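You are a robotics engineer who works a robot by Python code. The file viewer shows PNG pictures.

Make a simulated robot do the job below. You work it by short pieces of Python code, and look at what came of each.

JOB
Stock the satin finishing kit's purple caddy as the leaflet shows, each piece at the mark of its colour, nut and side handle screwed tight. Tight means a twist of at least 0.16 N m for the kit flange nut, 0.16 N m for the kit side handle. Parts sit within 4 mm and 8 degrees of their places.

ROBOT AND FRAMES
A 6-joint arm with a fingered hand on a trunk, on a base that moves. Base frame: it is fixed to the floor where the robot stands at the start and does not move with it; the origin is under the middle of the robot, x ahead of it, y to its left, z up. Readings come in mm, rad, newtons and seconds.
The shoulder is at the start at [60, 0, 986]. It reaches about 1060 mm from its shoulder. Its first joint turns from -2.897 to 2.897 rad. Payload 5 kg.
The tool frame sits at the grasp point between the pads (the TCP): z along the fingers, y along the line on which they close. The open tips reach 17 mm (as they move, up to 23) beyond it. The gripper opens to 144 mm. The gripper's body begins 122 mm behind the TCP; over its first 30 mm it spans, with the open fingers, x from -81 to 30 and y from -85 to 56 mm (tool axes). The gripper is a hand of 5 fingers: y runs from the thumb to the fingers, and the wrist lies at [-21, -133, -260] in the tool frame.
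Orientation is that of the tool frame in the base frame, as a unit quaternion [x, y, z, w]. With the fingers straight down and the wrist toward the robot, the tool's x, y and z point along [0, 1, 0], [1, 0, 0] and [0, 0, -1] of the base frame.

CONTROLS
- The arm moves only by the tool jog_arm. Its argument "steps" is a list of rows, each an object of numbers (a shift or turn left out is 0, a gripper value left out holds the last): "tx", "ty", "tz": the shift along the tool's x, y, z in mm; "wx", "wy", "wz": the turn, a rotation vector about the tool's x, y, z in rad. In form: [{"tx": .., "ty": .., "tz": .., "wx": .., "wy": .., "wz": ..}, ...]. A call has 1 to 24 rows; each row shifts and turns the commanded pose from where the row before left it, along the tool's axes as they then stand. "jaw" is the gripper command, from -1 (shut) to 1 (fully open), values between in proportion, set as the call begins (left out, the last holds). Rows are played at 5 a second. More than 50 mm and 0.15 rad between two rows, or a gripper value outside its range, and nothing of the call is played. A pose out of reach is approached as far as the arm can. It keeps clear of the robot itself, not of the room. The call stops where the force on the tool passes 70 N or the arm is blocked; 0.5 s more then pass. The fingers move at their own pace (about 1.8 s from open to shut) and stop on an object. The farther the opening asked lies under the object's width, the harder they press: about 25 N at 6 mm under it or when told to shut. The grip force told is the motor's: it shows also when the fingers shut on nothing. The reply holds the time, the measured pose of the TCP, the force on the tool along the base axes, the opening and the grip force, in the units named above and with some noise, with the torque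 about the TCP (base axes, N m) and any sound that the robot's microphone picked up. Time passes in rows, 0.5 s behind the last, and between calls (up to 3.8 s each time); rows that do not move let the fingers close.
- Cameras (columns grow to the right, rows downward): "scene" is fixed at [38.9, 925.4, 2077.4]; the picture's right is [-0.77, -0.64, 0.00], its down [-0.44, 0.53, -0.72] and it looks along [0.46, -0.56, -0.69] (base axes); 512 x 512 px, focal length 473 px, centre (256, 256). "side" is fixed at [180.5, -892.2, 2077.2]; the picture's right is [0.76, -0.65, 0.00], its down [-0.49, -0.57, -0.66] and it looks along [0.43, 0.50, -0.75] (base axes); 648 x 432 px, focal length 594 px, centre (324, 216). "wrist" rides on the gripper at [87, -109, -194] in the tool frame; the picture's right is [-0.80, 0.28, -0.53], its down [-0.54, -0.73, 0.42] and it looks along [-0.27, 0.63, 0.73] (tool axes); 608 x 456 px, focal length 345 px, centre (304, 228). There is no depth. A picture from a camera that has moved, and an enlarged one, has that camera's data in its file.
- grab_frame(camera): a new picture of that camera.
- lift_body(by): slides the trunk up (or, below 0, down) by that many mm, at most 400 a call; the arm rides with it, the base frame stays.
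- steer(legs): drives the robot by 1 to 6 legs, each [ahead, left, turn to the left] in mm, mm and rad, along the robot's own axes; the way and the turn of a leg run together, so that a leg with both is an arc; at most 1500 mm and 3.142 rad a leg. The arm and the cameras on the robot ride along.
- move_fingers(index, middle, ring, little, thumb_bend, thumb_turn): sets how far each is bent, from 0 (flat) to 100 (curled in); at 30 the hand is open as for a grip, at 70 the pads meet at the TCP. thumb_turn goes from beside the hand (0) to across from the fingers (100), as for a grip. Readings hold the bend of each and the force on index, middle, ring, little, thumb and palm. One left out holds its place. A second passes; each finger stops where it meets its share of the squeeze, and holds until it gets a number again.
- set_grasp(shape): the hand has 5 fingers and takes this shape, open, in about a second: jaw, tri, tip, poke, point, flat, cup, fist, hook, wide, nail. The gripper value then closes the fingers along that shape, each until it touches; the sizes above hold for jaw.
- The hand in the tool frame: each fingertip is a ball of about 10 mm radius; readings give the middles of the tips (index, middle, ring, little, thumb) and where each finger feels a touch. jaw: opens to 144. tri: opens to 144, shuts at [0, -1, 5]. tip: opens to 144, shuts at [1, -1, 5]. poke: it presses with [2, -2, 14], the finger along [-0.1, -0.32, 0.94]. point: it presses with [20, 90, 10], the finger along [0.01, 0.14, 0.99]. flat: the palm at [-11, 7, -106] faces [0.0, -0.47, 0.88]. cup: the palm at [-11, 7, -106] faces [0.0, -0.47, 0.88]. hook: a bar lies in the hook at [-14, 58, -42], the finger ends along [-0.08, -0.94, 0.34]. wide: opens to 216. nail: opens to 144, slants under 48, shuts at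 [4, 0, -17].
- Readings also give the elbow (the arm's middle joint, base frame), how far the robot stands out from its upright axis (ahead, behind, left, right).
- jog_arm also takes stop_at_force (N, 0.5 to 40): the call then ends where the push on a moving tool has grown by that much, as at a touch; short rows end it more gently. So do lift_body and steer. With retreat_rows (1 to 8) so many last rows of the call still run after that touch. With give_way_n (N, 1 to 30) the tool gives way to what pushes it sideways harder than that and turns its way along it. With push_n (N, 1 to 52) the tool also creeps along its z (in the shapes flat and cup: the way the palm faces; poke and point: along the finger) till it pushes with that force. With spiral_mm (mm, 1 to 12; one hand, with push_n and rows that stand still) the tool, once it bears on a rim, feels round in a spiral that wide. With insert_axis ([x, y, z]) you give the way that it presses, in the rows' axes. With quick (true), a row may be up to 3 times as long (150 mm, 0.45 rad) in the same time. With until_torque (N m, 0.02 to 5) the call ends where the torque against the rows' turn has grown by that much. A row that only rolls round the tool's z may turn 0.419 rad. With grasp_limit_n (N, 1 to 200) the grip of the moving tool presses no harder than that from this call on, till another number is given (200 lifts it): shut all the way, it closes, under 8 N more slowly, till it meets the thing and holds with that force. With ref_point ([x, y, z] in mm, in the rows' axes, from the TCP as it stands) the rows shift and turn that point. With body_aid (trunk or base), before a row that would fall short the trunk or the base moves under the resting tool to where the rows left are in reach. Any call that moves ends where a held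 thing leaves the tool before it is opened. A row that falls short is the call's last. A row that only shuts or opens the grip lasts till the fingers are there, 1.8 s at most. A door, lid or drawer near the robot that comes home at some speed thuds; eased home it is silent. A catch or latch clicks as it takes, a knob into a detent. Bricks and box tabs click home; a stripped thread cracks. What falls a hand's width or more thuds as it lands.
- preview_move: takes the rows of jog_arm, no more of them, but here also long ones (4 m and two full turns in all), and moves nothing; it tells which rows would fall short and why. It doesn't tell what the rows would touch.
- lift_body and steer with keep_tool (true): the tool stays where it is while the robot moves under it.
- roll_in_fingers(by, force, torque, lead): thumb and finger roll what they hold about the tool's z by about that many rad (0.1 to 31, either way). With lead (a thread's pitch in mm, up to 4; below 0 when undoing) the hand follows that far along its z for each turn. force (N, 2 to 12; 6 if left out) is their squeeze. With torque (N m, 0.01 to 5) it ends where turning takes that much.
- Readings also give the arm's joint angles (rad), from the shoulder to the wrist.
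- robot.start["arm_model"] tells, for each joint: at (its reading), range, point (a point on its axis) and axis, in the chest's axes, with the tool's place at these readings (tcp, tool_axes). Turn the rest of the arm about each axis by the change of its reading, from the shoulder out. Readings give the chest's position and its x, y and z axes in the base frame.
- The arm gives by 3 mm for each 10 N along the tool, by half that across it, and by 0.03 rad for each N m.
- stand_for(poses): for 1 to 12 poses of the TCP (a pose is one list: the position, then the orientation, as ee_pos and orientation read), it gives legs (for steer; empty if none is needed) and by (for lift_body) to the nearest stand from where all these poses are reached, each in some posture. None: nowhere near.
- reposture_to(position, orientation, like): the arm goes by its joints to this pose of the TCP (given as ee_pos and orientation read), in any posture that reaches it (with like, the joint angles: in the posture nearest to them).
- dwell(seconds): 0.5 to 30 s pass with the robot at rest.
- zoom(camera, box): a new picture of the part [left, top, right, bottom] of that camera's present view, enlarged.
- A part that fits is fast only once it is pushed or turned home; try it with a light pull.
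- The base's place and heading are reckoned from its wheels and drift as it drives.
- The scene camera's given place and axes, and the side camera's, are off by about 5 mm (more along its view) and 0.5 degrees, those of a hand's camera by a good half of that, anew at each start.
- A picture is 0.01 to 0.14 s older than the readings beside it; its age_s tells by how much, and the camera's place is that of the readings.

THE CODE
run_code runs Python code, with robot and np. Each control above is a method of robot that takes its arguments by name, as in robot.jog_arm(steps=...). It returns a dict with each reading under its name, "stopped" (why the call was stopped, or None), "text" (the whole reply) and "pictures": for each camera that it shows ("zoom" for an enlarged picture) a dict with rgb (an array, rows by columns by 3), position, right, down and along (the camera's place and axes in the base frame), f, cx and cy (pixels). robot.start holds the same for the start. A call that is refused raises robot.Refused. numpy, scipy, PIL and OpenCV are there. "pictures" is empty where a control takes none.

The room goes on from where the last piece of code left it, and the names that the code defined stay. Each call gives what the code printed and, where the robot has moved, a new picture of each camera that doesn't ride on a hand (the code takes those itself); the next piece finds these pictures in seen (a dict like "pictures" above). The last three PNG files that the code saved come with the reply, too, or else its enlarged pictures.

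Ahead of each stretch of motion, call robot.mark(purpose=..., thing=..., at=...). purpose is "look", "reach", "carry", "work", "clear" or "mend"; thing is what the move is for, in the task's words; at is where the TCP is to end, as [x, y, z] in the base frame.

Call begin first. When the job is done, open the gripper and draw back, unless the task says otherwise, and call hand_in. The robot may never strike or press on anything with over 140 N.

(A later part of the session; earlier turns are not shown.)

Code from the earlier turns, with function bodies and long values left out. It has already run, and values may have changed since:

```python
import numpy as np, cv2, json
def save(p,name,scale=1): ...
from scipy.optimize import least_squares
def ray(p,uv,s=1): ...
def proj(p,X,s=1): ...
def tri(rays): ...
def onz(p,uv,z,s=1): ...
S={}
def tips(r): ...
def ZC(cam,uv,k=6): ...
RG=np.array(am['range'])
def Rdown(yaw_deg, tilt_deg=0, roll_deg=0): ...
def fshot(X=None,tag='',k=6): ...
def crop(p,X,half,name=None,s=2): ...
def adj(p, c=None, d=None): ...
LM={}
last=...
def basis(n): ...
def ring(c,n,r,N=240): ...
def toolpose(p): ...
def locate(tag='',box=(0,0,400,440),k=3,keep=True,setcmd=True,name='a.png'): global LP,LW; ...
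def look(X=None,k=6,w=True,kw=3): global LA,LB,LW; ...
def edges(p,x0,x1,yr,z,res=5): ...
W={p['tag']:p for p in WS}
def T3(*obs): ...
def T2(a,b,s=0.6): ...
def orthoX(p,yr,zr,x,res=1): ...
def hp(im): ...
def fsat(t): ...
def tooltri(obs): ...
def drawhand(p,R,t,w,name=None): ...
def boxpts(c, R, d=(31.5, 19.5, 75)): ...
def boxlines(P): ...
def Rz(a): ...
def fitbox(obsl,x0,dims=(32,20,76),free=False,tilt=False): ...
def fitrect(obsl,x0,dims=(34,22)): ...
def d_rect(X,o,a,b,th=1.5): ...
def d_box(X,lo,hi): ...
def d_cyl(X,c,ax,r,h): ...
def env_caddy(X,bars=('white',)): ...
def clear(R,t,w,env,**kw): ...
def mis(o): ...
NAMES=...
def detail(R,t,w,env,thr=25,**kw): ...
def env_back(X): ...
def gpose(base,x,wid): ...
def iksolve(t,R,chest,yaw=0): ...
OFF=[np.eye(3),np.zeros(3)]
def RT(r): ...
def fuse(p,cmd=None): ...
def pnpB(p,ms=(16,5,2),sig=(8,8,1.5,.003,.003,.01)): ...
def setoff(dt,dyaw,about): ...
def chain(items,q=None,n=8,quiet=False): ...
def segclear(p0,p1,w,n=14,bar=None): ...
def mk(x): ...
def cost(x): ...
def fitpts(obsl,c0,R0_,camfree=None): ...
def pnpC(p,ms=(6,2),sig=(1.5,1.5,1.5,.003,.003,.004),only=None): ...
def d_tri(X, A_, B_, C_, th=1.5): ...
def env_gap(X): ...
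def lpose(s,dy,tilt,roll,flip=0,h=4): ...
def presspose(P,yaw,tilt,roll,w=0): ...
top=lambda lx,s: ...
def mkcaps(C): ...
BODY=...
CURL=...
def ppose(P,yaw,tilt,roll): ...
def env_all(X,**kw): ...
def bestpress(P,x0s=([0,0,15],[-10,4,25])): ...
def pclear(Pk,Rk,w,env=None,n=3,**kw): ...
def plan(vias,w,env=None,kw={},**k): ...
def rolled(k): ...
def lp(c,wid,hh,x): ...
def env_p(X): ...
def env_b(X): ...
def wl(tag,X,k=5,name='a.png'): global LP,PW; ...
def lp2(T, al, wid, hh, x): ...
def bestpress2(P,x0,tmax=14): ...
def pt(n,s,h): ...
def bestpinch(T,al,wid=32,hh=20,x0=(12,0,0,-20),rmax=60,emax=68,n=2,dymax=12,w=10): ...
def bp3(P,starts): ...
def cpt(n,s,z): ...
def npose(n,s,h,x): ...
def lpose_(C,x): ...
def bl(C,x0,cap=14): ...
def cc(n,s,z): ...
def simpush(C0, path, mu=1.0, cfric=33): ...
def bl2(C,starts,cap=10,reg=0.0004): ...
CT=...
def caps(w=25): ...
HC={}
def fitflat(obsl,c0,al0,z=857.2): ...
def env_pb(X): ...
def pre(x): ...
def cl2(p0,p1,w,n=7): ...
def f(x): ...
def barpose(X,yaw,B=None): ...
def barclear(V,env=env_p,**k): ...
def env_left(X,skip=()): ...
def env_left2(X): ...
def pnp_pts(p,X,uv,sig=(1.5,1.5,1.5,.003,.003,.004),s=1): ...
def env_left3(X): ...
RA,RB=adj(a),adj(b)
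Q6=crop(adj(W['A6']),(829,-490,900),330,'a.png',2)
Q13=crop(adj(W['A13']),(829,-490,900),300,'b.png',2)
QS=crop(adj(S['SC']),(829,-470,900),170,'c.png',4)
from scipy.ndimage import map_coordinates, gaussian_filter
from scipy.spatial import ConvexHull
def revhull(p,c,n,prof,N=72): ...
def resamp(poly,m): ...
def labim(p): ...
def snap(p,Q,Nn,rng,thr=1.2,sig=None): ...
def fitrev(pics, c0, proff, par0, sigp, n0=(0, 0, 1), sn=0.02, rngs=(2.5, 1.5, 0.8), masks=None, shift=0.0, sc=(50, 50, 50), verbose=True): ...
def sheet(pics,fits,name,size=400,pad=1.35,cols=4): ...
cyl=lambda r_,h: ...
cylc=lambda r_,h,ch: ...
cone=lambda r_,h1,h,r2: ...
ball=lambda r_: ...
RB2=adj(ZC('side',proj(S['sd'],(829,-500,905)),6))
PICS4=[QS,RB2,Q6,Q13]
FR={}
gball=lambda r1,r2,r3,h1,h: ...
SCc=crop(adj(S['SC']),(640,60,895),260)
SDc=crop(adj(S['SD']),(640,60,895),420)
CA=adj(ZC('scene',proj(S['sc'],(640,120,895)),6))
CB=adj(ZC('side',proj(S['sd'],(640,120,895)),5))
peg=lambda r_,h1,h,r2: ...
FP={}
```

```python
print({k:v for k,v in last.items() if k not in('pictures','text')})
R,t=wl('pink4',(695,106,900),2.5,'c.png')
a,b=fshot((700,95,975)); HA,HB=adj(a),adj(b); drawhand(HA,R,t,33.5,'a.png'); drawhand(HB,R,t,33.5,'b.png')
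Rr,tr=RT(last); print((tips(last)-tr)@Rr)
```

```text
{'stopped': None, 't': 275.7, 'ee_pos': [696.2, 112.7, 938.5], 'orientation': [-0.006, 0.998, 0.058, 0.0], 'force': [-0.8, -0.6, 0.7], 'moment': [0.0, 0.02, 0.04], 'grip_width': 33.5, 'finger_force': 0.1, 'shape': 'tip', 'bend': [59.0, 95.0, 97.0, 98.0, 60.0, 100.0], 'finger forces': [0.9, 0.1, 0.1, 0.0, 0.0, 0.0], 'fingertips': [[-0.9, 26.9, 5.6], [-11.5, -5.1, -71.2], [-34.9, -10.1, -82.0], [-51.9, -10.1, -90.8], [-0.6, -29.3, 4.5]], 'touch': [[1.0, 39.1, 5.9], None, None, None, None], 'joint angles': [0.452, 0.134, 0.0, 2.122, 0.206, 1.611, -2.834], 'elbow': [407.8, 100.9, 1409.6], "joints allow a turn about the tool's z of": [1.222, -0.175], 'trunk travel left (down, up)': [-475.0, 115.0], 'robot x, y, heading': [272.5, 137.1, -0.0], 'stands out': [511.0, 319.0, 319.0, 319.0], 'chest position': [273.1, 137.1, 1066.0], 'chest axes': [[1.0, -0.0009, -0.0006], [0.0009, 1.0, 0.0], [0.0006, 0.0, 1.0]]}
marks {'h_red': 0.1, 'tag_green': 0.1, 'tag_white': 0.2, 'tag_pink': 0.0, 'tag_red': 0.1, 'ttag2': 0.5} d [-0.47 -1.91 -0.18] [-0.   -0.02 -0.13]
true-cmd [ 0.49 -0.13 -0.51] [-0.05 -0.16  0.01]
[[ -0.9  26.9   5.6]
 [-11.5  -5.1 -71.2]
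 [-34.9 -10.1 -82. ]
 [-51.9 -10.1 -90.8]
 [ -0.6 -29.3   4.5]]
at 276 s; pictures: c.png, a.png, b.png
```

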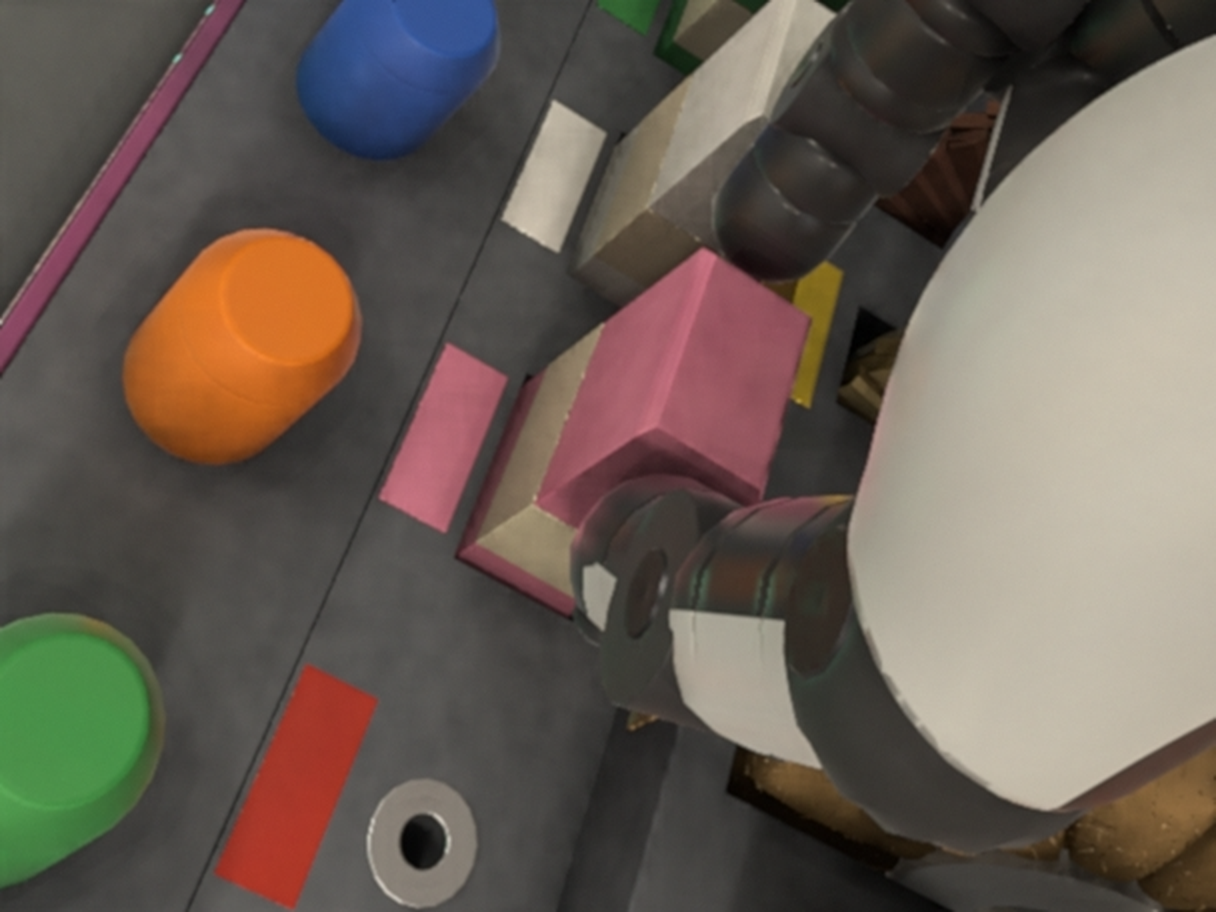

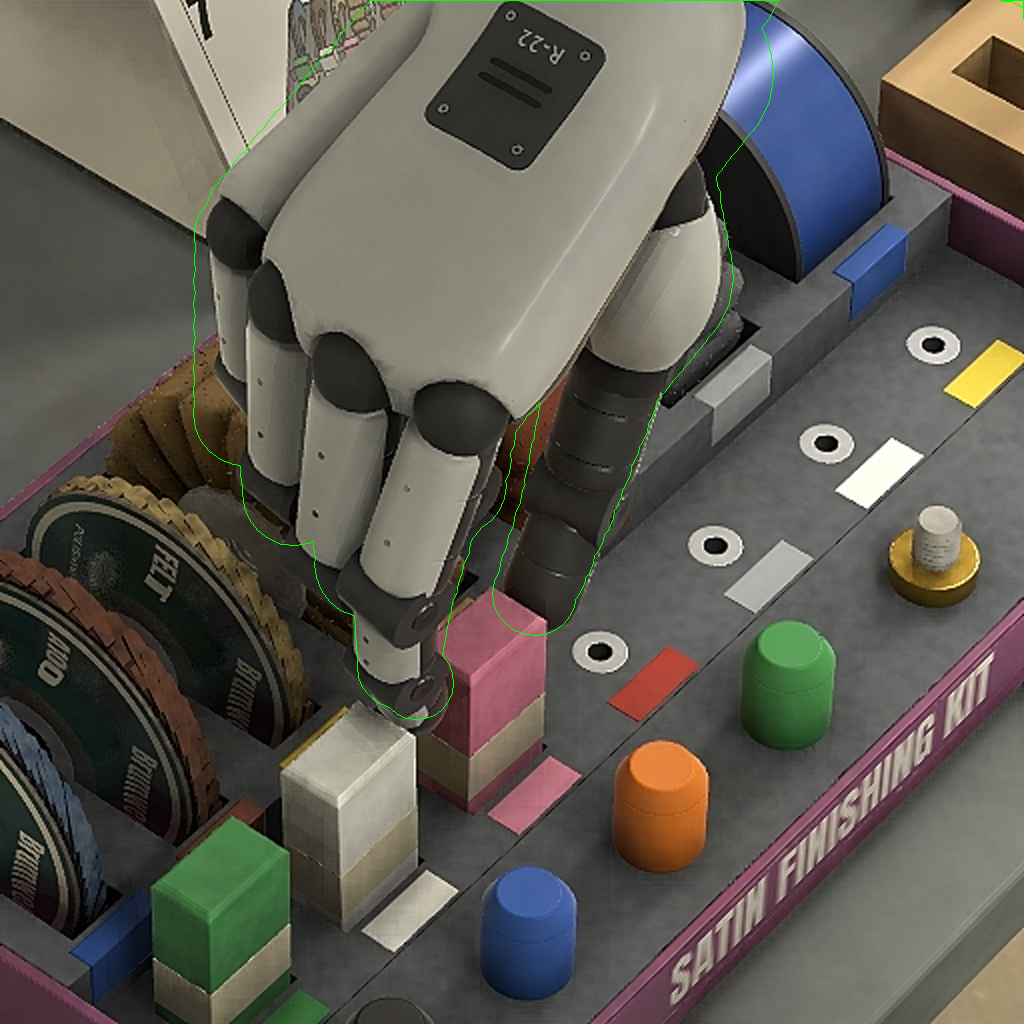

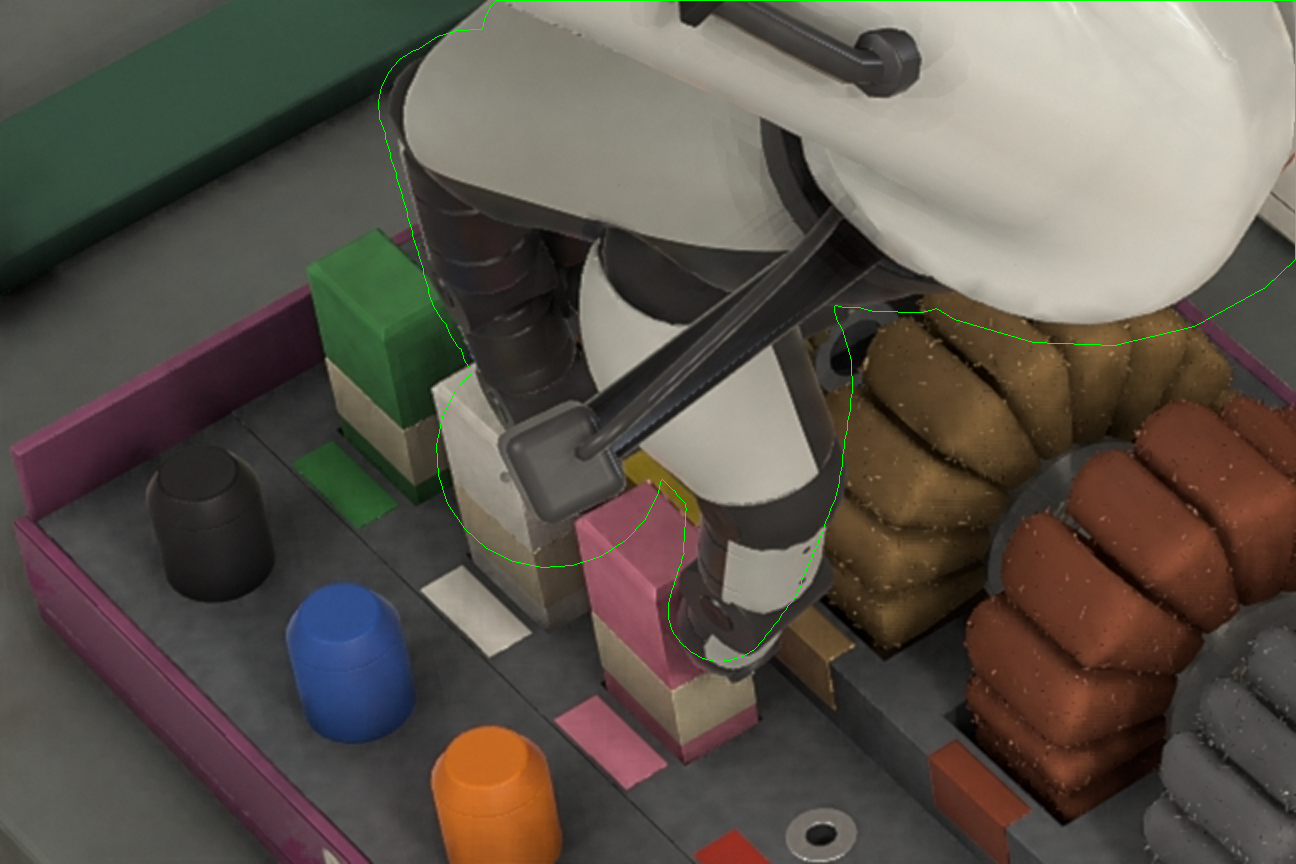

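```python
print(CURL)
_old_caps=caps
def caps(w=25):
    if isinstance(w,str): return _old_caps(w)
    y=w/2+10; yt=w/2+12.5
    P_,R_,ID=mkcaps([((0,y,5.5),(2,y+12,-9),10,11.5),((2,y+12,-9),(7,y*0.75+27,-43),11.5,13),((7,y*0.75+27,-43),(15,43,-108),13,13),
       ((0,-yt,4.5),(0,-yt*0.75-18,-20),11.5,14),((0,-yt*0.75-18,-20),(0,-yt*0.35-40,-62),14,16),((0,-yt*0.35-40,-62),(6,-49,-98),16,25),((6,-49,-98),(6,-42,-130),25,20)]+CURL+BODY)
    ex_=np.array([(sx,y+3,13) for sx in(-3,3)]+[(sx,y+8.5,6.5) for sx in(-3,3)]+[(sx,-yt-3,14.5) for sx in(-4,4)]+[(sx,-yt-9,8.5) for sx in(-4,4)],float)
    return np.r_[P_,ex_],np.r_[R_,[3.5]*8],np.r_[ID,[0]*4,[3]*4]
HC.clear()
HOLE=dict(red=(695.8,52.5),grey=(696.4,-1.5),white=(697.2,-55.8),yel=(697.7,-110.0))
RACK=dict(white=(828.3,-426.1),red=(828.4,-476.1),yel=(828.4,-526.2),grey=(828.4,-576.2))
PH=dict(red=(15,22),yel=(9,32),white=(13,38),grey=(15.5,28))
PEG=dict(black=(638.6,211.7),blue=(639.3,153.7),orange=(640.0,95.7),green=(640.7,37.7))
STATE=dict(inrack=set(RACK),incaddy=set(),sleeves=set(),nut=False,handle=False)
def d_pt(X,k,xy,z=895):
    if k=='grey': return np.linalg.norm(X-[xy[0],xy[1],z+14],axis=-1)-15.3
    if k=='white': return np.minimum(d_cyl(X,(xy[0],xy[1],z+8),(0,0,1),13,16),np.minimum(d_cyl(X,(xy[0],xy[1],z+20),(0,0,1),10,12),d_cyl(X,(xy[0],xy[1],z+31),(0,0,1),5.5,14)))
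    return d_cyl(X,(xy[0],xy[1],z+PH[k][1]/2),(0,0,1),PH[k][0],PH[k][1])
def envC(X,skip=(),st=None):
    st=st or STATE; d=env_caddy(X,bars=())
    for n,(bx,by) in dict(green=(693.8,214.3),white=(694.2,160.3),pink=(694.9,106.2)).items(): d['bar_'+n]=d_box(X,(bx-10.5,by-16.5,850),(bx+10.5,by+16.5,934))
    for y in(37,95,153,211): del d['peg%d'%y]
    for k,c in PEG.items():
        if 'peg_'+k not in skip: d['peg_'+k]=d_cyl(X,(c[0],c[1],898 if k in st['sleeves'] else 896),(0,0,1),16 if k in st['sleeves'] else 12.7,36 if k in st['sleeves'] else 30)
    for k in st['incaddy']:
        if k not in skip: d['pt_'+k]=d_pt(X,k,HOLE[k])
    if 'stud' not in skip: d['stud']=d_cyl(X,(641.8,-33,892),(0,0,1),20 if st['nut'] else 13,24)
    d['sideR']=d_box(X,(615,-158,850),(852,-149,905)); d['front']=d_box(X,(610,-158,850),(619,256,885))
    return d
def envR(X,skip=(),st=None):
    st=st or STATE; d=env_back(X)
    d['prack']=d_box(X,(803,-602,850),(853,-335,881)); d['wrack']=d_box(X,(632,-590,850),(790,-180,897)); d['nutbase']=d_box(X,(803,-335,850),(853,-278,860))
    for k in st['inrack']:
        if k not in skip: d['rk_'+k]=d_pt(X,k,RACK[k])
    if not st['handle'] and 'handle' not in skip: d['handle']=np.minimum(d_cyl(X,(828.4,-366,926),(0,0,1),16,92),d_cyl(X,(828.4,-366,885),(0,0,1),22,10))
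    if not st['nut'] and 'nut' not in skip: d['nut']=d_cyl(X,(828.4,-304,872),(0,0,1),21,25)
    return d
def envA(X,skip=(),st=None):
    d=envC(X,skip,st); d.update(envR(X,skip,st)); return d
SH=np.array([332,133,1066.])
def wdist(R,t): return np.linalg.norm(t+R@[-21,-133,-260]-SH)
MID=np.array([0,-1.2,5.0])
def scan(k,zg,st,tilts=(-10,0,10),rolls=(0,10,20,30,40),lift=0):
    w=int(2*PH[k][0]+5); out=[]
    for tilt in tilts:
        for roll in rolls:
            best=[]
            for yaw in range(-90,121,10):
                R_=Rdown(yaw,tilt,roll); t_=np.r_[HOLE[k],zg+lift]-R_@MID; D=wdist(R_,t_)
                if D<335: continue
                c=clear(R_,t_,w,envC,skip=(k,),st=st); best.append((round(c[0],1),yaw,c[1],NAMES[c[2]],round(D)))
            b2=[]
            for yaw in range(-120,91,10):
                R_=Rdown(yaw,tilt,roll); t_=np.r_[RACK[k],zg]-R_@MID; D=wdist(R_,t_)
                if D>762: continue
                c=clear(R_,t_,w+10,envR,skip=(k,),st=st); b2.append((round(c[0],1),yaw,c[1],NAMES[c[2]],round(D)))
            best.sort(reverse=True); b2.sort(reverse=True); print(k,tilt,roll,'place',[(float(b[0]),)+b[1:] for b in best[:2]],'pick',[(float(b[0]),)+b[1:] for b in b2[:1]])
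st=dict(STATE); scan('red',910,st,lift=0)
```

```text
[((-14, 48, -105), (-13, 36, -36), 13, 14), ((-13, 36, -36), (-12, 0, -42), 14, 13), ((-12, 0, -42), (-13, -10, -72), 13, 10), ((-44, 44, -108), (-39, 36, -45), 13, 14), ((-39, 36, -45), (-35, -2, -50), 14, 13), ((-35, -2, -50), (-35, -12, -82), 13, 10), ((-69, 30, -112), (-63, 29, -54), 12, 14), ((-63, 29, -54), (-54, -4, -56), 14, 12), ((-54, -5, -57), (-51, -14, -88), 12, 10)]
red -10 0 place [(0.9, 50, 'ta', 'idx0', 361), (-3.5, 60, 'bar_pink', 'idx1', 390)] pick [(5.4, -50, 'wrack', 'th0', 616)]
red -10 10 place [(-8.4, 30, 'ta', 'idx0', 342), (-9.0, 120, 'ta', 'l1', 551)] pick [(5.8, -50, 'wrack', 'th0', 621)]
red -10 20 place [(-11.7, 20, 're', 'r0', 347), (-15.6, 30, 're', 'r0', 381)] pick [(6.4, -50, 'wrack', 'th0', 629)]
red -10 30 place [(-16.1, 10, 'gr', 'l0', 344), (-18.5, 20, 'gr', 'l0', 382)] pick [(4.0, -50, 'rk_yel', 'm0', 640)]
red -10 40 place [(-23.0, 10, 'gr', 'l0', 376), (-26.0, 30, 're', 'r0', 452)] pick [(-1.8, -50, 'rk_yel', 'm0', 654)]
red 0 0 place [(-1.7, 120, 'top', 'th0', 496), (-4.4, 50, 're', 'l0', 370)] pick [(7.9, -50, 'rk_white', 'th0', 664)]
red 0 10 place [(-6.1, 120, 'ta', 'l1', 523), (-11.5, 110, 'ta', 'l0', 515)] pick [(7.4, -50, 'rk_yel', 'm0', 666)]
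red 0 20 place [(-14.9, 10, 're', 'r0', 341), (-20.1, 20, 're', 'r0', 370)] pick [(3.6, -40, 'rk_yel', 'm0', 695)]
red 0 30 place [(-19.2, 10, 'gr', 'l0', 367), (-21.3, 20, 'gr', 'l0', 400)] pick [(-2.0, -40, 'rk_yel', 'm0', 709)]
red 0 40 place [(-17.5, 0, 're', 'idx1', 355), (-26.0, 10, 'gr', 'l0', 393)] pick [(-6.8, -60, 'rk_yel', 'm0', 648)]
red 10 0 place [(-4.1, 120, 'bar_pink', 'm0', 465), (-6.3, -70, 'bar_pink', 'th0', 340)] pick [(8.6, -40, 'wrack', 'th0', 720)]
red 10 10 place [(-7.2, 120, 'ta', 'l1', 494), (-14.1, 110, 'ta', 'l0', 491)] pick [(6.9, -30, 'wrack', 'th0', 746)]
red 10 20 place [(-16.4, 0, 're', 'm0', 352), (-19.4, 120, 'ta', 'l1', 524)] pick [(0.0, -120, 'rk_white', 'th0', 661)]
red 10 30 place [(-21.5, 0, 're', 'idx1', 366), (-21.6, -10, 're', 'idx1', 337)] pick [(-4.2, -120, 'rk_white', 'th0', 619)]
red 10 40 place [(-21.5, -10, 're', 'idx1', 346), (-24.2, 0, 're', 'idx1', 381)] pick [(-7.5, -100, 'rk_white', 'th0', 586)]
at 276 s; pictures: none, as the robot has not moved
```

```python
scan('red',910,st,tilts=(-15,-10,0,10),rolls=(-5,-10,-20,-30))
```

```text
red -15 -5 place [(1.8, 50, 'bar_pink', 'idx1', 336), (-4.2, 120, 'top', 'th0', 528)] pick [(5.4, -50, 'rk_white', 'th0', 593)]
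red -15 -10 place [(-4.2, 120, 'top', 'th0', 516), (-4.4, 110, 'bar_pink', 'idx0', 494)] pick [(4.0, -50, 'rk_white', 'th0', 594)]
red -15 -20 place [(-2.4, 110, 'bar_pink', 'idx0', 466), (-4.6, 120, 'top', 'th0', 493)] pick [(1.3, 40, 'wrack', 'th0', 746)]
red -15 -30 place [(-1.6, 110, 'bar_pink', 'idx0', 440), (-4.9, 120, 'top', 'th0', 471)] pick [(2.4, 50, 'rk_white', 'idx1', 740)]
red -10 -5 place [(0.9, 50, 'bar_pink', 'idx1', 339), (-4.4, 120, 'top', 'th0', 514)] pick [(5.2, -50, 'wrack', 'th0', 615)]
red -10 -10 place [(-4.6, 120, 'top', 'th0', 502), (-5.0, 110, 'bar_pink', 'idx0', 481)] pick [(5.1, -50, 'wrack', 'th0', 616)]
red -10 -20 place [(-3.0, 110, 'bar_pink', 'idx0', 453), (-4.5, 120, 'top', 'th0', 478)] pick [(1.7, 40, 'wrack', 'th0', 742)]
red -10 -30 place [(-2.3, 110, 'bar_pink', 'idx0', 426), (-4.5, 120, 'top', 'th0', 456)] pick [(2.2, 40, 'wrack', 'th0', 698)]
red 0 -5 place [(-2.4, 120, 'top', 'th0', 483), (-3.7, 50, 'top', 'idx0', 348)] pick [(7.5, -50, 'rk_white', 'th0', 663)]
red 0 -10 place [(-3.0, 120, 'top', 'th0', 470), (-4.9, 110, 'bar_pink', 'idx0', 453)] pick [(6.8, -50, 'rk_white', 'th0', 663)]
red 0 -20 place [(-3.6, 120, 'top', 'th0', 446), (-4.0, 110, 'bar_pink', 'idx0', 424)] pick [(5.7, 40, 'wrack', 'th0', 736)]
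red 0 -30 place [(-2.2, 120, 'top', 'th0', 424), (-3.2, 110, 'bar_pink', 'idx0', 396)] pick [(5.7, 40, 'wrack', 'th0', 692)]
red 10 -5 place [(-2.8, 120, 'bar_pink', 'm0', 451), (-5.7, 110, 'bar_pink', 'idx0', 441)] pick [(8.7, -40, 'wrack', 'th0', 715)]
red 10 -10 place [(-1.1, 120, 'bar_pink', 'm0', 437), (-5.3, 110, 'bar_pink', 'idx0', 425)] pick [(8.9, -40, 'wrack', 'th0', 710)]
red 10 -20 place [(1.5, 120, 'bar_pink', 'idx0', 411), (-4.4, 110, 'bar_pink', 'idx0', 394)] pick [(9.5, -40, 'wrack', 'th0', 701)]
red 10 -30 place [(1.1, 120, 'top', 'th0', 390), (-3.5, 110, 'bar_pink', 'idx0', 366)] pick [(7.1, -40, 'rk_white', 'th1', 692)]
at 276 s; pictures: none, as the robot has not moved
```

```python
def scanP(k,zg,st,lifts=(0,6,12),tilts=(-12,-6,0,6),rolls=(0,-10,-20,-30),yaws=range(-90,106,5),Dmin=0,top=4,dw=5):
    w=int(2*PH[k][0]+dw)
    for lift in lifts:
        best=[]
        for tilt in tilts:
            for roll in rolls:
                bb=[]
                for yaw in yaws:
                    R_=Rdown(yaw,tilt,roll); t_=np.r_[HOLE[k],zg+lift]-R_@MID; D=wdist(R_,t_)
                    if D<Dmin: continue
                    c=clear(R_,t_,w,envC,skip=(k,),st=st); bb.append((float(round(c[0],1)),yaw,tilt,roll,c[1],NAMES[c[2]],round(D)))
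                if bb: best.append(max(bb))
        best.sort(reverse=True); print(k,'lift',lift,best[:top]); print('     tilt0',[b for b in best if b[2]==0][:2])
scanP('red',910,st); scanP('red',910,st,Dmin=345)
```

```text
red lift 0 [(1.8, 50, -12, 0, 'ta', 'idx0', 360), (-0.1, 45, -12, -10, 'ta', 'idx0', 299), (-0.6, 50, -6, -10, 'top', 'idx0', 319), (-0.8, 45, -12, -20, 'bar_pink', 'idx1', 253)]
     tilt0 [(-3.4, 55, 0, -10, 'top', 'idx0', 337), (-3.4, -55, 0, 0, 're', 'idx0', 293)]
red lift 6 [(3.2, 50, -12, 0, 'ta', 'idx0', 361), (1.4, 50, -12, -10, 'bar_pink', 'idx0', 316), (1.3, 50, -6, 0, 'ta', 'idx0', 366), (1.2, 50, -6, -10, 'bar_pink', 'idx1', 321)]
     tilt0 [(0.8, 55, 0, 0, 'bar_pink', 'idx1', 383), (0.3, 50, 0, -10, 'ta', 'idx0', 328)]
red lift 12 [(5.0, 50, -12, 0, 'ta', 'idx0', 362), (3.9, 50, -12, -10, 'bar_pink', 'idx0', 318), (3.5, 50, -6, 0, 'ta', 'idx0', 367), (2.6, 50, -6, -10, 'bar_pink', 'idx0', 323)]
     tilt0 [(2.1, 50, 0, -10, 'bar_pink', 'idx0', 331), (1.1, 55, 0, 0, 'bar_pink', 'idx0', 385)]
red lift 0 [(1.8, 50, -12, 0, 'ta', 'idx0', 360), (-0.9, 50, -6, 0, 're', 'r0', 364), (-4.1, 105, -12, -30, 'bar_pink', 'idx0', 415), (-4.4, 50, 0, 0, 're', 'l0', 370)]
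     tilt0 [(-4.4, 50, 0, 0, 're', 'l0', 370), (-5.7, 105, 0, -30, 'bar_pink', 'idx0', 382)]
red lift 6 [(3.2, 50, -12, 0, 'ta', 'idx0', 361), (1.3, 50, -6, 0, 'ta', 'idx0', 366), (0.8, 55, 0, 0, 'bar_pink', 'idx1', 383), (-1.5, 55, 6, -10, 'bar_pink', 'idx1', 345)]
     tilt0 [(0.8, 55, 0, 0, 'bar_pink', 'idx1', 383), (-5.6, 60, 0, -10, 'bar_pink', 'idx1', 350)]
red lift 12 [(5.0, 50, -12, 0, 'ta', 'idx0', 362), (3.5, 50, -6, 0, 'ta', 'idx0', 367), (1.1, 55, 0, 0, 'bar_pink', 'idx0', 385), (-0.3, 55, 6, 0, 'ta', 'r0', 391)]
     tilt0 [(1.1, 55, 0, 0, 'bar_pink', 'idx0', 385), (-4.4, 60, 0, -10, 'bar_pink', 'idx0', 352)]
at 276 s; pictures: none, as the robot has not moved
```

```python
def caps(w=25):
    if isinstance(w,str): return _old_caps(w)
    wi,wt=(w,w) if np.isscalar(w) else w
    y=wi/2+10; yt=wt/2+12.5
    P_,R_,ID=mkcaps([((0,y,5.5),(2,y+12,-9),10,11.5),((2,y+12,-9),(7,y*0.75+27,-43),11.5,13),((7,y*0.75+27,-43),(15,43,-108),13,13),
       ((0,-yt,4.5),(0,-yt*0.75-18,-20),11.5,14),((0,-yt*0.75-18,-20),(0,-yt*0.35-40,-62),14,16),((0,-yt*0.35-40,-62),(6,-49,-98),16,25),((6,-49,-98),(6,-42,-130),25,20)]+CURL+BODY)
    ex_=np.array([(sx,y+3,13) for sx in(-3,3)]+[(sx,y+8.5,6.5) for sx in(-3,3)]+[(sx,-yt-3,14.5) for sx in(-4,4)]+[(sx,-yt-9,8.5) for sx in(-4,4)],float)
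    return np.r_[P_,ex_],np.r_[R_,[3.5]*8],np.r_[ID,[0]*4,[3]*4]
HC.clear()
def scanP(k,zi,st,lifts=(0,6,12),tilts=(-12,-6,0),rolls=(0,-5,-10,-20),yaws=range(-90,106,5),Dmin=0,top=3,dw=(-5,9)):
    # zi: height of the index tip's centre on the seated head
    w=(int(2*PH[k][0]+dw[0]),int(2*PH[k][0]+dw[1]))
    for lift in lifts:
        best=[]
        for tilt in tilts:
            zg=zi+(PH[k][0]+7.5)*np.sin(np.radians(tilt))
            for roll in rolls:
                bb=[]
                for yaw in yaws:
                    R_=Rdown(yaw,tilt,roll); t_=np.r_[HOLE[k],zg+lift]-R_@MID; D=wdist(R_,t_)
                    if D<Dmin: continue
                    c=clear(R_,t_,w,envC,skip=(k,),st=st); bb.append((float(round(c[0],1)),yaw,tilt,roll,c[1],NAMES[c[2]],round(D)))
                if bb: best.append(max(bb))
        best.sort(reverse=True); print(k,'lift',lift,best[:top]); print('     tilt0',[b for b in best if b[2]==0][:2])
scanP('red',912,st,Dmin=345); print(); scanP('red',912,st)
print(RG)
```

```text
red lift 0 [(-0.6, 55, -12, 0, 'bar_pink', 'idx1', 375), (-1.2, 50, -6, 0, 're', 'r0', 364), (-1.3, 50, 0, -5, 'top', 'idx0', 349)]
     tilt0 [(-1.3, 50, 0, -5, 'top', 'idx0', 349), (-2.5, 50, 0, 0, 're', 'l0', 371)]
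red lift 6 [(3.3, 50, -12, 0, 'bar_pink', 'idx0', 360), (3.1, 50, -6, 0, 'bar_pink', 'idx0', 365), (2.5, 50, 0, 0, 'ta', 'idx0', 373)]
     tilt0 [(2.5, 50, 0, 0, 'ta', 'idx0', 373), (1.1, 50, 0, -5, 'bar_pink', 'idx1', 351)]
red lift 12 [(5.1, 45, -12, 0, 'ta', 'idx0', 346), (4.3, 45, -6, 0, 'ta', 'idx0', 354), (3.6, 50, 0, 0, 'bar_pink', 'idx0', 375)]
     tilt0 [(3.6, 50, 0, 0, 'bar_pink', 'idx0', 375), (2.4, 50, 0, -5, 'bar_pink', 'idx0', 353)]

red lift 0 [(-0.3, 45, -12, -10, 'top', 'idx0', 298), (-0.6, 55, -12, 0, 'bar_pink', 'idx1', 375), (-0.6, 50, -12, -5, 'top', 'idx0', 337)]
     tilt0 [(-1.2, -55, 0, 0, 'bar_pink', 'th0', 293), (-1.3, 50, 0, -5, 'top', 'idx0', 349)]
red lift 6 [(3.7, 45, -12, -5, 'ta', 'idx0', 322), (3.6, 45, -12, 0, 'ta', 'idx0', 345), (3.1, 50, -6, 0, 'bar_pink', 'idx0', 365)]
     tilt0 [(2.5, 50, 0, 0, 'ta', 'idx0', 373), (1.6, 45, 0, -10, 'ta', 'idx0', 319)]
red lift 12 [(5.1, 45, -12, 0, 'ta', 'idx0', 346), (5.1, 45, -12, -5, 'ta', 'idx0', 324), (4.8, 45, -12, -10, 'bar_pink', 'idx0', 301)]
     tilt0 [(4.0, 45, 0, -10, 'ta', 'idx0', 321), (3.6, 50, 0, 0, 'bar_pink', 'idx0', 375)]
[[-2.86  2.86]
 [-1.47  2.06]
 [ 0.    0.  ]
 [ 0.03  2.57]
 [-2.86  2.86]
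 [-2.86  2.86]
 [-3.    3.  ]]
at 276 s; pictures: none, as the robot has not moved
```

```python
def stt(*inc): 
    s=dict(STATE); s['incaddy']=set(inc); s['inrack']=set(RACK)-set(inc); return s
kw=dict(lifts=(0,8),tilts=(0,),rolls=(0,-10,-20,-30),yaws=range(-90,121,5),Dmin=345,top=3,dw=(5,5))
for k,zi,nbs in(('grey',909,[(),('red',),('white',),('red','white')]),('white',904,[(),('grey',),('yel',),('grey','yel')]),('yel',920,[(),('white',)])):
    for nb in nbs:
        print('==',k,nb); 
        import io,contextlib
        s=io.StringIO()
        with contextlib.redirect_stdout(s): scanP(k,zi,stt(*nb),**kw)
        print('\n'.join(l for l in s.getvalue().split('\n') if 'tilt0' not in l))
print('red with grey'); scanP('red',912,stt('grey'),lifts=(10,),tilts=(0,),Dmin=345)
```

```text
== grey ()
grey lift 0 [(10.3, -90, 0, 0, 'top', 'th0', 360), (10.2, -90, 0, -10, 'top', 'th0', 404), (10.1, 90, 0, -20, 'top', 'th0', 409)]
grey lift 8 [(13.9, -90, 0, -10, 'top', 'th0', 407), (13.8, -90, 0, 0, 'top', 'th0', 362), (12.4, -90, 0, -20, 'gr', 'idx1', 448)]

== grey ('red',)
grey lift 0 [(-0.5, 110, 0, -20, 'top', 'th0', 455), (-0.7, 115, 0, 0, 'top', 'th0', 514), (-0.7, 110, 0, -10, 'pt_red', 'idx0', 481)]
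grey lift 8 [(3.6, 115, 0, -30, 'pt_red', 'idx0', 447), (3.6, 60, 0, -10, 'pt_red', 'idx0', 381), (3.5, 115, 0, -20, 'top', 'th0', 468)]

== grey ('white',)
grey lift 0 [(2.0, 70, 0, -10, 'top', 'idx0', 402), (1.0, 110, 0, 0, 'pt_white', 'th0', 509), (0.9, 70, 0, -20, 'top', 'idx0', 358)]
grey lift 8 [(4.7, 65, 0, -20, 'top', 'idx0', 348), (4.3, 65, 0, -10, 'top', 'idx0', 393), (3.0, 110, 0, 0, 'pt_white', 'th0', 511)]

== grey ('red', 'white')
grey lift 0 [(-0.7, 115, 0, 0, 'top', 'th0', 514), (-1.6, 115, 0, -10, 'top', 'th0', 489), (-3.9, 115, 0, -20, 'pt_white', 'th1', 466)]
grey lift 8 [(3.6, 60, 0, -10, 'pt_red', 'idx0', 381), (2.5, 115, 0, 0, 'top', 'th0', 516), (1.9, 120, 0, -20, 'pt_white', 'th0', 478)]

== white ()
white lift 0 [(8.6, 90, 0, -20, 'top', 'th0', 445), (8.4, -90, 0, 0, 'top', 'th0', 364), (8.3, -90, 0, -10, 'top', 'th0', 408)]
white lift 8 [(10.7, 90, 0, -10, 'top', 'th0', 480), (10.7, -90, 0, 0, 'top', 'th0', 366), (10.5, -90, 0, -20, 'top', 'th0', 452)]

== white ('grey',)
white lift 0 [(-0.0, 105, 0, -30, 'pt_grey', 'idx0', 457), (-0.6, 110, 0, -10, 'top', 'th0', 513), (-0.6, 110, 0, -20, 'top', 'th0', 490)]
white lift 8 [(2.4, -65, 0, -10, 'top', 'idx0', 355), (2.1, 110, 0, 0, 'pt_grey', 'idx0', 539), (1.5, 105, 0, -30, 'pt_grey', 'idx0', 459)]

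== white ('yel',)
white lift 0 [(4.2, 80, 0, -30, 'pt_yel', 'th0', 385), (2.8, 75, 0, -20, 'top', 'idx0', 408), (1.5, -75, 0, -10, 'top', 'idx0', 374)]
white lift 8 [(4.3, 80, 0, -30, 'pt_yel', 'th0', 387), (4.0, -70, 0, -10, 'top', 'idx0', 366), (3.9, 75, 0, -20, 'top', 'idx0', 410)]

== white ('grey', 'yel')
white lift 0 [(-1.6, 110, 0, 0, 'pt_grey', 'idx0', 537), (-1.8, -65, 0, -10, 'top', 'idx0', 353), (-3.8, 60, 0, -20, 'pt_grey', 'idx1', 370)]
white lift 8 [(2.4, -65, 0, -10, 'top', 'idx0', 355), (2.1, 110, 0, 0, 'pt_grey', 'idx0', 539), (-0.3, -70, 0, -20, 'pt_grey', 'th0', 402)]

== yel ()
yel lift 0 [(11.6, -80, 0, -20, 'sideR', 'idx0', 439), (11.6, -85, 0, -10, 'sideR', 'idx0', 412), (11.5, -90, 0, 0, 'sideR', 'idx0', 381)]
yel lift 8 [(16.9, -75, 0, -10, 'sideR', 'idx0', 393), (16.5, -75, 0, 0, 'top', 'idx0', 357), (16.4, -80, 0, -20, 'sideR', 'idx0', 441)]

== yel ('white',)
yel lift 0 [(8.7, 105, 0, -30, 'top', 'th0', 502), (8.3, -70, 0, 0, 'pt_white', 'th0', 347), (8.0, 105, 0, -20, 'top', 'th0', 522)]
yel lift 8 [(13.7, 115, 0, -10, 'top', 'th0', 560), (13.2, 115, 0, 0, 'pt_white', 'idx0', 579), (12.9, 110, 0, -30, 'pt_white', 'idx0', 517)]

red with grey
red lift 10 [(3.2, 50, 0, 0, 'bar_pink', 'idx0', 374), (2.0, 50, 0, -5, 'bar_pink', 'idx0', 352), (-3.3, -50, 0, -20, 're', 'idx1', 358)]
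     tilt0 [(3.2, 50, 0, 0, 'bar_pink', 'idx0', 374), (2.0, 50, 0, -5, 'bar_pink', 'idx0', 352)]
at 276 s; pictures: none, as the robot has not moved
```

```python
import itertools
CH=OFF[0]@np.array(last['chest position'])+OFF[1]
ZI=dict(red=912,grey=909,white=904.5,yel=920)
def obst(R_,t_,w,env,**kw):
    P_,Rr_,ID=HC[w] if w in HC else HC.setdefault(w,caps(w)); X=P_@R_.T+t_; d=env(X,**kw); return {k:float((v-Rr_).min()) for k,v in d.items()}
TAB={}
for k in RACK:
    TAB[k]=[]
    for roll in(0,-8,-16,-24):
        for yaw in list(range(-100,-39,5))+list(range(30,101,5)):
            R_=Rdown(yaw,0,roll); t0=np.r_[HOLE[k],ZI[k]]-R_@MID
            if wdist(R_,t0)<345: continue
            q,e=iksolve(t0,R_,CH)
            if e>0.5 or abs(q[6])>2.93 or q[3]>2.54: continue
            D=int(2*PH[k][0])
            for lift in(0,9):
                for nm,w in(('both',(D+5,D+5)),('thumb',(D-5,D+9)),('index',(D+9,D-5))):
                    TAB[k].append((yaw,roll,lift,nm,obst(R_,t0+[0,0,lift],w,envC,skip=(k,),st=stt(*RACK))))
def best(k,nb,lift,modes,sgn=0):
    o=[]
    for yaw,roll,l,nm,d in TAB[k]:
        if l==lift and nm in modes and yaw*sgn>=0:
            dd={n:v for n,v in d.items() if not n.startswith('pt_') or n[3:] in nb}; n=min(dd,key=dd.get); o.append((round(dd[n],1),yaw,roll,nm,n))
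    return max(o) if o else None
for k,nbs in(('red',[(),('grey',)]),('grey',[(),('red',),('white',),('red','white')]),('white',[(),('grey',),('yel',),('grey','yel')]),('yel',[(),('white',)])):
    for nb in nbs:
        print(k,nb)
        for lift in(0,9): print('    lift',lift,[best(k,nb,lift,m,s) for s in(1,-1) for m in(('both',),('thumb','index'))])
```

```text
red ()
    lift 0 [(-1.9, 55, -8, 'both', 'bar_pink'), (-1.5, 55, -8, 'index', 'top'), (-8.0, -55, -16, 'both', 'bar_pink'), (-6.3, -100, -24, 'index', 'bar_pink')]
    lift 9 [(0.9, 55, 0, 'both', 'bar_pink'), (3.1, 50, 0, 'thumb', 'bar_pink'), (-5.1, -55, -16, 'both', 'bar_pink'), (-4.0, -55, -16, 'index', 're')]
red ('grey',)
    lift 0 [(-1.9, 55, -8, 'both', 'bar_pink'), (-1.5, 55, -8, 'index', 'top'), (-8.0, -55, -16, 'both', 'bar_pink'), (-7.3, -55, -16, 'thumb', 'bar_pink')]
    lift 9 [(0.9, 55, 0, 'both', 'bar_pink'), (3.1, 50, 0, 'thumb', 'bar_pink'), (-5.1, -55, -16, 'both', 'bar_pink'), (-4.0, -55, -16, 'index', 're')]
grey ()
    lift 0 [(5.1, 80, -8, 'both', 're'), (5.1, 80, -8, 'thumb', 're'), (10.3, -90, 0, 'both', 'top'), (10.3, -90, 0, 'thumb', 'top')]
    lift 9 [(10.1, 80, -8, 'both', 'top'), (10.8, 80, -8, 'thumb', 'top'), (14.5, -90, -8, 'both', 'top'), (14.5, -90, -8, 'thumb', 'top')]
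grey ('red',)
    lift 0 [(-2.5, 60, -8, 'both', 'top'), (-0.0, 60, -8, 'thumb', 'top'), (-2.6, -70, -8, 'both', 'pt_red'), (0.9, -100, -24, 'index', 'pt_red')]
    lift 9 [(4.2, 60, -8, 'both', 'pt_red'), (5.2, 60, -8, 'thumb', 'top'), (0.7, -70, -8, 'both', 'pt_red'), (4.0, -70, -8, 'index', 'pt_red')]
grey ('white',)
    lift 0 [(2.1, 70, -8, 'both', 're'), (3.5, 75, -8, 'index', 're'), (1.8, -70, -8, 'both', 'gr'), (3.2, -70, -8, 'thumb', 'gr')]
    lift 9 [(5.5, 65, -16, 'both', 'top'), (6.1, 70, -16, 'index', 'top'), (5.1, -70, -8, 'both', 'pt_white'), (6.7, -70, -8, 'thumb', 'gr')]
grey ('red', 'white')
    lift 0 [(-2.5, 60, -8, 'both', 'top'), (-0.0, 60, -8, 'thumb', 'top'), (-2.6, -70, -8, 'both', 'pt_red'), (-0.3, -70, -8, 'index', 'pt_red')]
    lift 9 [(4.2, 60, -8, 'both', 'pt_red'), (5.2, 60, -8, 'thumb', 'top'), (0.7, -70, -8, 'both', 'pt_red'), (3.9, -70, -8, 'index', 'pt_white')]
white ()
    lift 0 [(-0.5, 75, -8, 'both', 'gr'), (0.6, 65, -16, 'thumb', 'top'), (8.5, -90, 0, 'both', 'top'), (8.5, -90, 0, 'thumb', 'top')]
    lift 9 [(5.4, 75, -8, 'both', 'top'), (6.6, 75, -8, 'thumb', 'top'), (11.4, -90, 0, 'both', 'top'), (11.4, -90, 0, 'thumb', 'top')]
white ('grey',)
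    lift 0 [(-3.1, 65, -8, 'both', 'gr'), (-1.2, 60, -16, 'thumb', 'top'), (-0.7, -100, -24, 'both', 'pt_grey'), (1.6, -100, -16, 'index', 'pt_grey')]
    lift 9 [(1.5, 65, -8, 'both', 'top'), (3.2, 65, -8, 'thumb', 'top'), (2.7, -65, -8, 'both', 'top'), (4.5, -100, 0, 'index', 'pt_grey')]
white ('yel',)
    lift 0 [(-0.5, 75, -8, 'both', 'gr'), (0.6, 65, -16, 'thumb', 'top'), (1.8, -75, -8, 'both', 'pt_yel'), (4.0, -80, -16, 'thumb', 'top')]
    lift 9 [(3.3, 70, -8, 'both', 'top'), (4.9, 75, -8, 'index', 'top'), (4.8, -70, -8, 'both', 'pt_yel'), (6.4, -75, -16, 'thumb', 'pt_yel')]
white ('grey', 'yel')
    lift 0 [(-3.1, 65, -8, 'both', 'gr'), (-1.2, 60, -16, 'thumb', 'top'), (-1.3, -65, -8, 'both', 'top'), (-0.2, -70, -8, 'index', 'top')]
    lift 9 [(1.5, 65, -8, 'both', 'top'), (3.2, 65, -8, 'thumb', 'top'), (2.7, -65, -8, 'both', 'top'), (3.8, -70, -8, 'index', 'pt_yel')]
yel ()
    lift 0 [(9.8, 80, 0, 'both', 'ro'), (9.8, 80, 0, 'index', 'ro'), (11.7, -80, -16, 'both', 'sideR'), (14.8, -90, -8, 'thumb', 'top')]
    lift 9 [(16.4, 70, -8, 'both', 'sideR'), (18.0, 80, 0, 'index', 'ro'), (17.6, -75, -8, 'both', 'sideR'), (20.6, -85, -16, 'thumb', 'sideR')]
yel ('white',)
    lift 0 [(6.9, 60, -8, 'both', 'top'), (8.4, 65, -8, 'thumb', 'pt_white'), (8.3, -70, 0, 'both', 'pt_white'), (10.0, -100, -24, 'index', 'sideR')]
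    lift 9 [(13.3, 60, 0, 'both', 'pt_white'), (14.5, 55, -8, 'thumb', 'ro'), (12.1, -65, -8, 'both', 'pt_white'), (14.9, -70, 0, 'index', 'pt_white')]
at 276 s; pictures: none, as the robot has not moved
```

```python
seq=[('white',0),('yel',0),('grey',-8),('red',0)]; done=[]
for k,roll in seq:
    D=int(2*PH[k][0]); o=[]
    for yaw in range(-110,61,10):
        R_=Rdown(yaw,0,roll); t_=np.r_[RACK[k],ZI[k]]-R_@MID
        c=clear(R_,t_,D+12,envR,skip=(k,),st=stt(*done)); o.append((yaw,round(float(c[0])),c[1][:8],NAMES[c[2]],round(wdist(R_,t_))))
    print(k,[x for x in o if x[4]<775]); done.append(k)
```

```text
white [(-110, -10, 'handle', 'th1', 683), (-100, -17, 'handle', 'th1', 664), (-90, -20, 'handle', 'th1', 647), (-80, -16, 'handle', 'th1', 635), (-70, -10, 'handle', 'th1', 627), (-60, -3, 'handle', 'th2', 623), (-50, 5, 'handle', 'th2', 624), (-40, 3, 'wrack', 'th0', 630), (-30, 1, 'wrack', 'th0', 641), (-20, 1, 'wrack', 'th0', 655), (-10, 0, 'wrack', 'th0', 673), (0, 0, 'wrack', 'th0', 693), (10, 0, 'wrack', 'th0', 715), (20, 1, 'wrack', 'th0', 738), (30, 1, 'wrack', 'th0', 761)]
yel [(-110, -1, 'rk_red', 'th0', 752), (-100, -4, 'rk_red', 'th0', 734), (-90, -3, 'rk_red', 'th0', 720), (-80, -4, 'rk_red', 'th0', 709), (-70, -1, 'rk_red', 'th0', 703), (-60, 4, 'rk_red', 'th0', 702), (-50, 8, 'rk_red', 'th0', 705), (-40, 13, 'rk_red', 'th0', 713), (-30, 14, 'wrack', 'th0', 725), (-20, 13, 'wrack', 'th0', 741), (-10, 13, 'wrack', 'th0', 760)]
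grey [(-80, 15, 'prack', 'th0', 764), (-70, 15, 'prack', 'th0', 752), (-60, 13, 'wrack', 'th0', 744), (-50, 8, 'wrack', 'th0', 741), (-40, 5, 'wrack', 'th0', 742), (-30, 2, 'wrack', 'th0', 748), (-20, 1, 'wrack', 'th0', 759), (-10, 0, 'wrack', 'th0', 773)]
red [(-110, 18, 'prack', 'th0', 716), (-100, 18, 'prack', 'th0', 698), (-90, 18, 'prack', 'th0', 683), (-80, 18, 'prack', 'th0', 671), (-70, 18, 'prack', 'th0', 664), (-60, 15, 'wrack', 'th0', 662), (-50, 10, 'wrack', 'th0', 664), (-40, 7, 'wrack', 'th0', 671), (-30, 5, 'wrack', 'th0', 682), (-20, 3, 'wrack', 'th0', 698), (-10, 3, 'wrack', 'th0', 716), (0, 3, 'wrack', 'th0', 736), (10, 3, 'wrack', 'th0', 759)]
at 276 s; pictures: none, as the robot has not moved
```

```python
print([onz(RB,uv,896.7,2).round(1) for uv in((0,163),(390,512),(775,862))])
QH=crop(adj(S['SC']),(828,-340,900),130,'a.png',5); QD=crop(adj(S['SD']),(828,-340,900),200,'b.png',3)
for nm,p in [('W'+k,v) for k,v in W.items()]:
    q=adj(p); X=np.array([828,-335,900]); uv=proj(q,X); d=(X-q['position'])@q['along']; H,Wd=p['rgb'].shape[:2]
    if d>0 and 0<uv[0]<Wd and 0<uv[1]<H: print(nm,uv.round(),round(d),'px/mm',round(q['f']/d,2),q['position'].round())
```

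```text
[array([ 773. , -338.2,  896.7]), array([ 774.8, -445.6,  896.7]), array([ 775.7, -544.7,  896.7])]
WA0 [615. 591.] 676 px/mm 1.53 [ 416. -345. 1473.]
WA1 [331. 635.] 428 px/mm 2.42 [ 620. -228. 1332.]
WA2 [386. 728.] 294 px/mm 3.52 [ 793. -201. 1200.]
WA5 [989. 200.] 638 px/mm 1.62 [ 866.  296. 1213.]
WA8 [232. 882.] 249 px/mm 4.16 [ 788. -260. 1189.]
WA11 [936. 341.] 540 px/mm 1.92 [ 834.  137. 1218.]
WA12 [940. 322.] 527 px/mm 1.96 [ 845.  132. 1206.]
at 276 s; pictures: a.png, b.png
```

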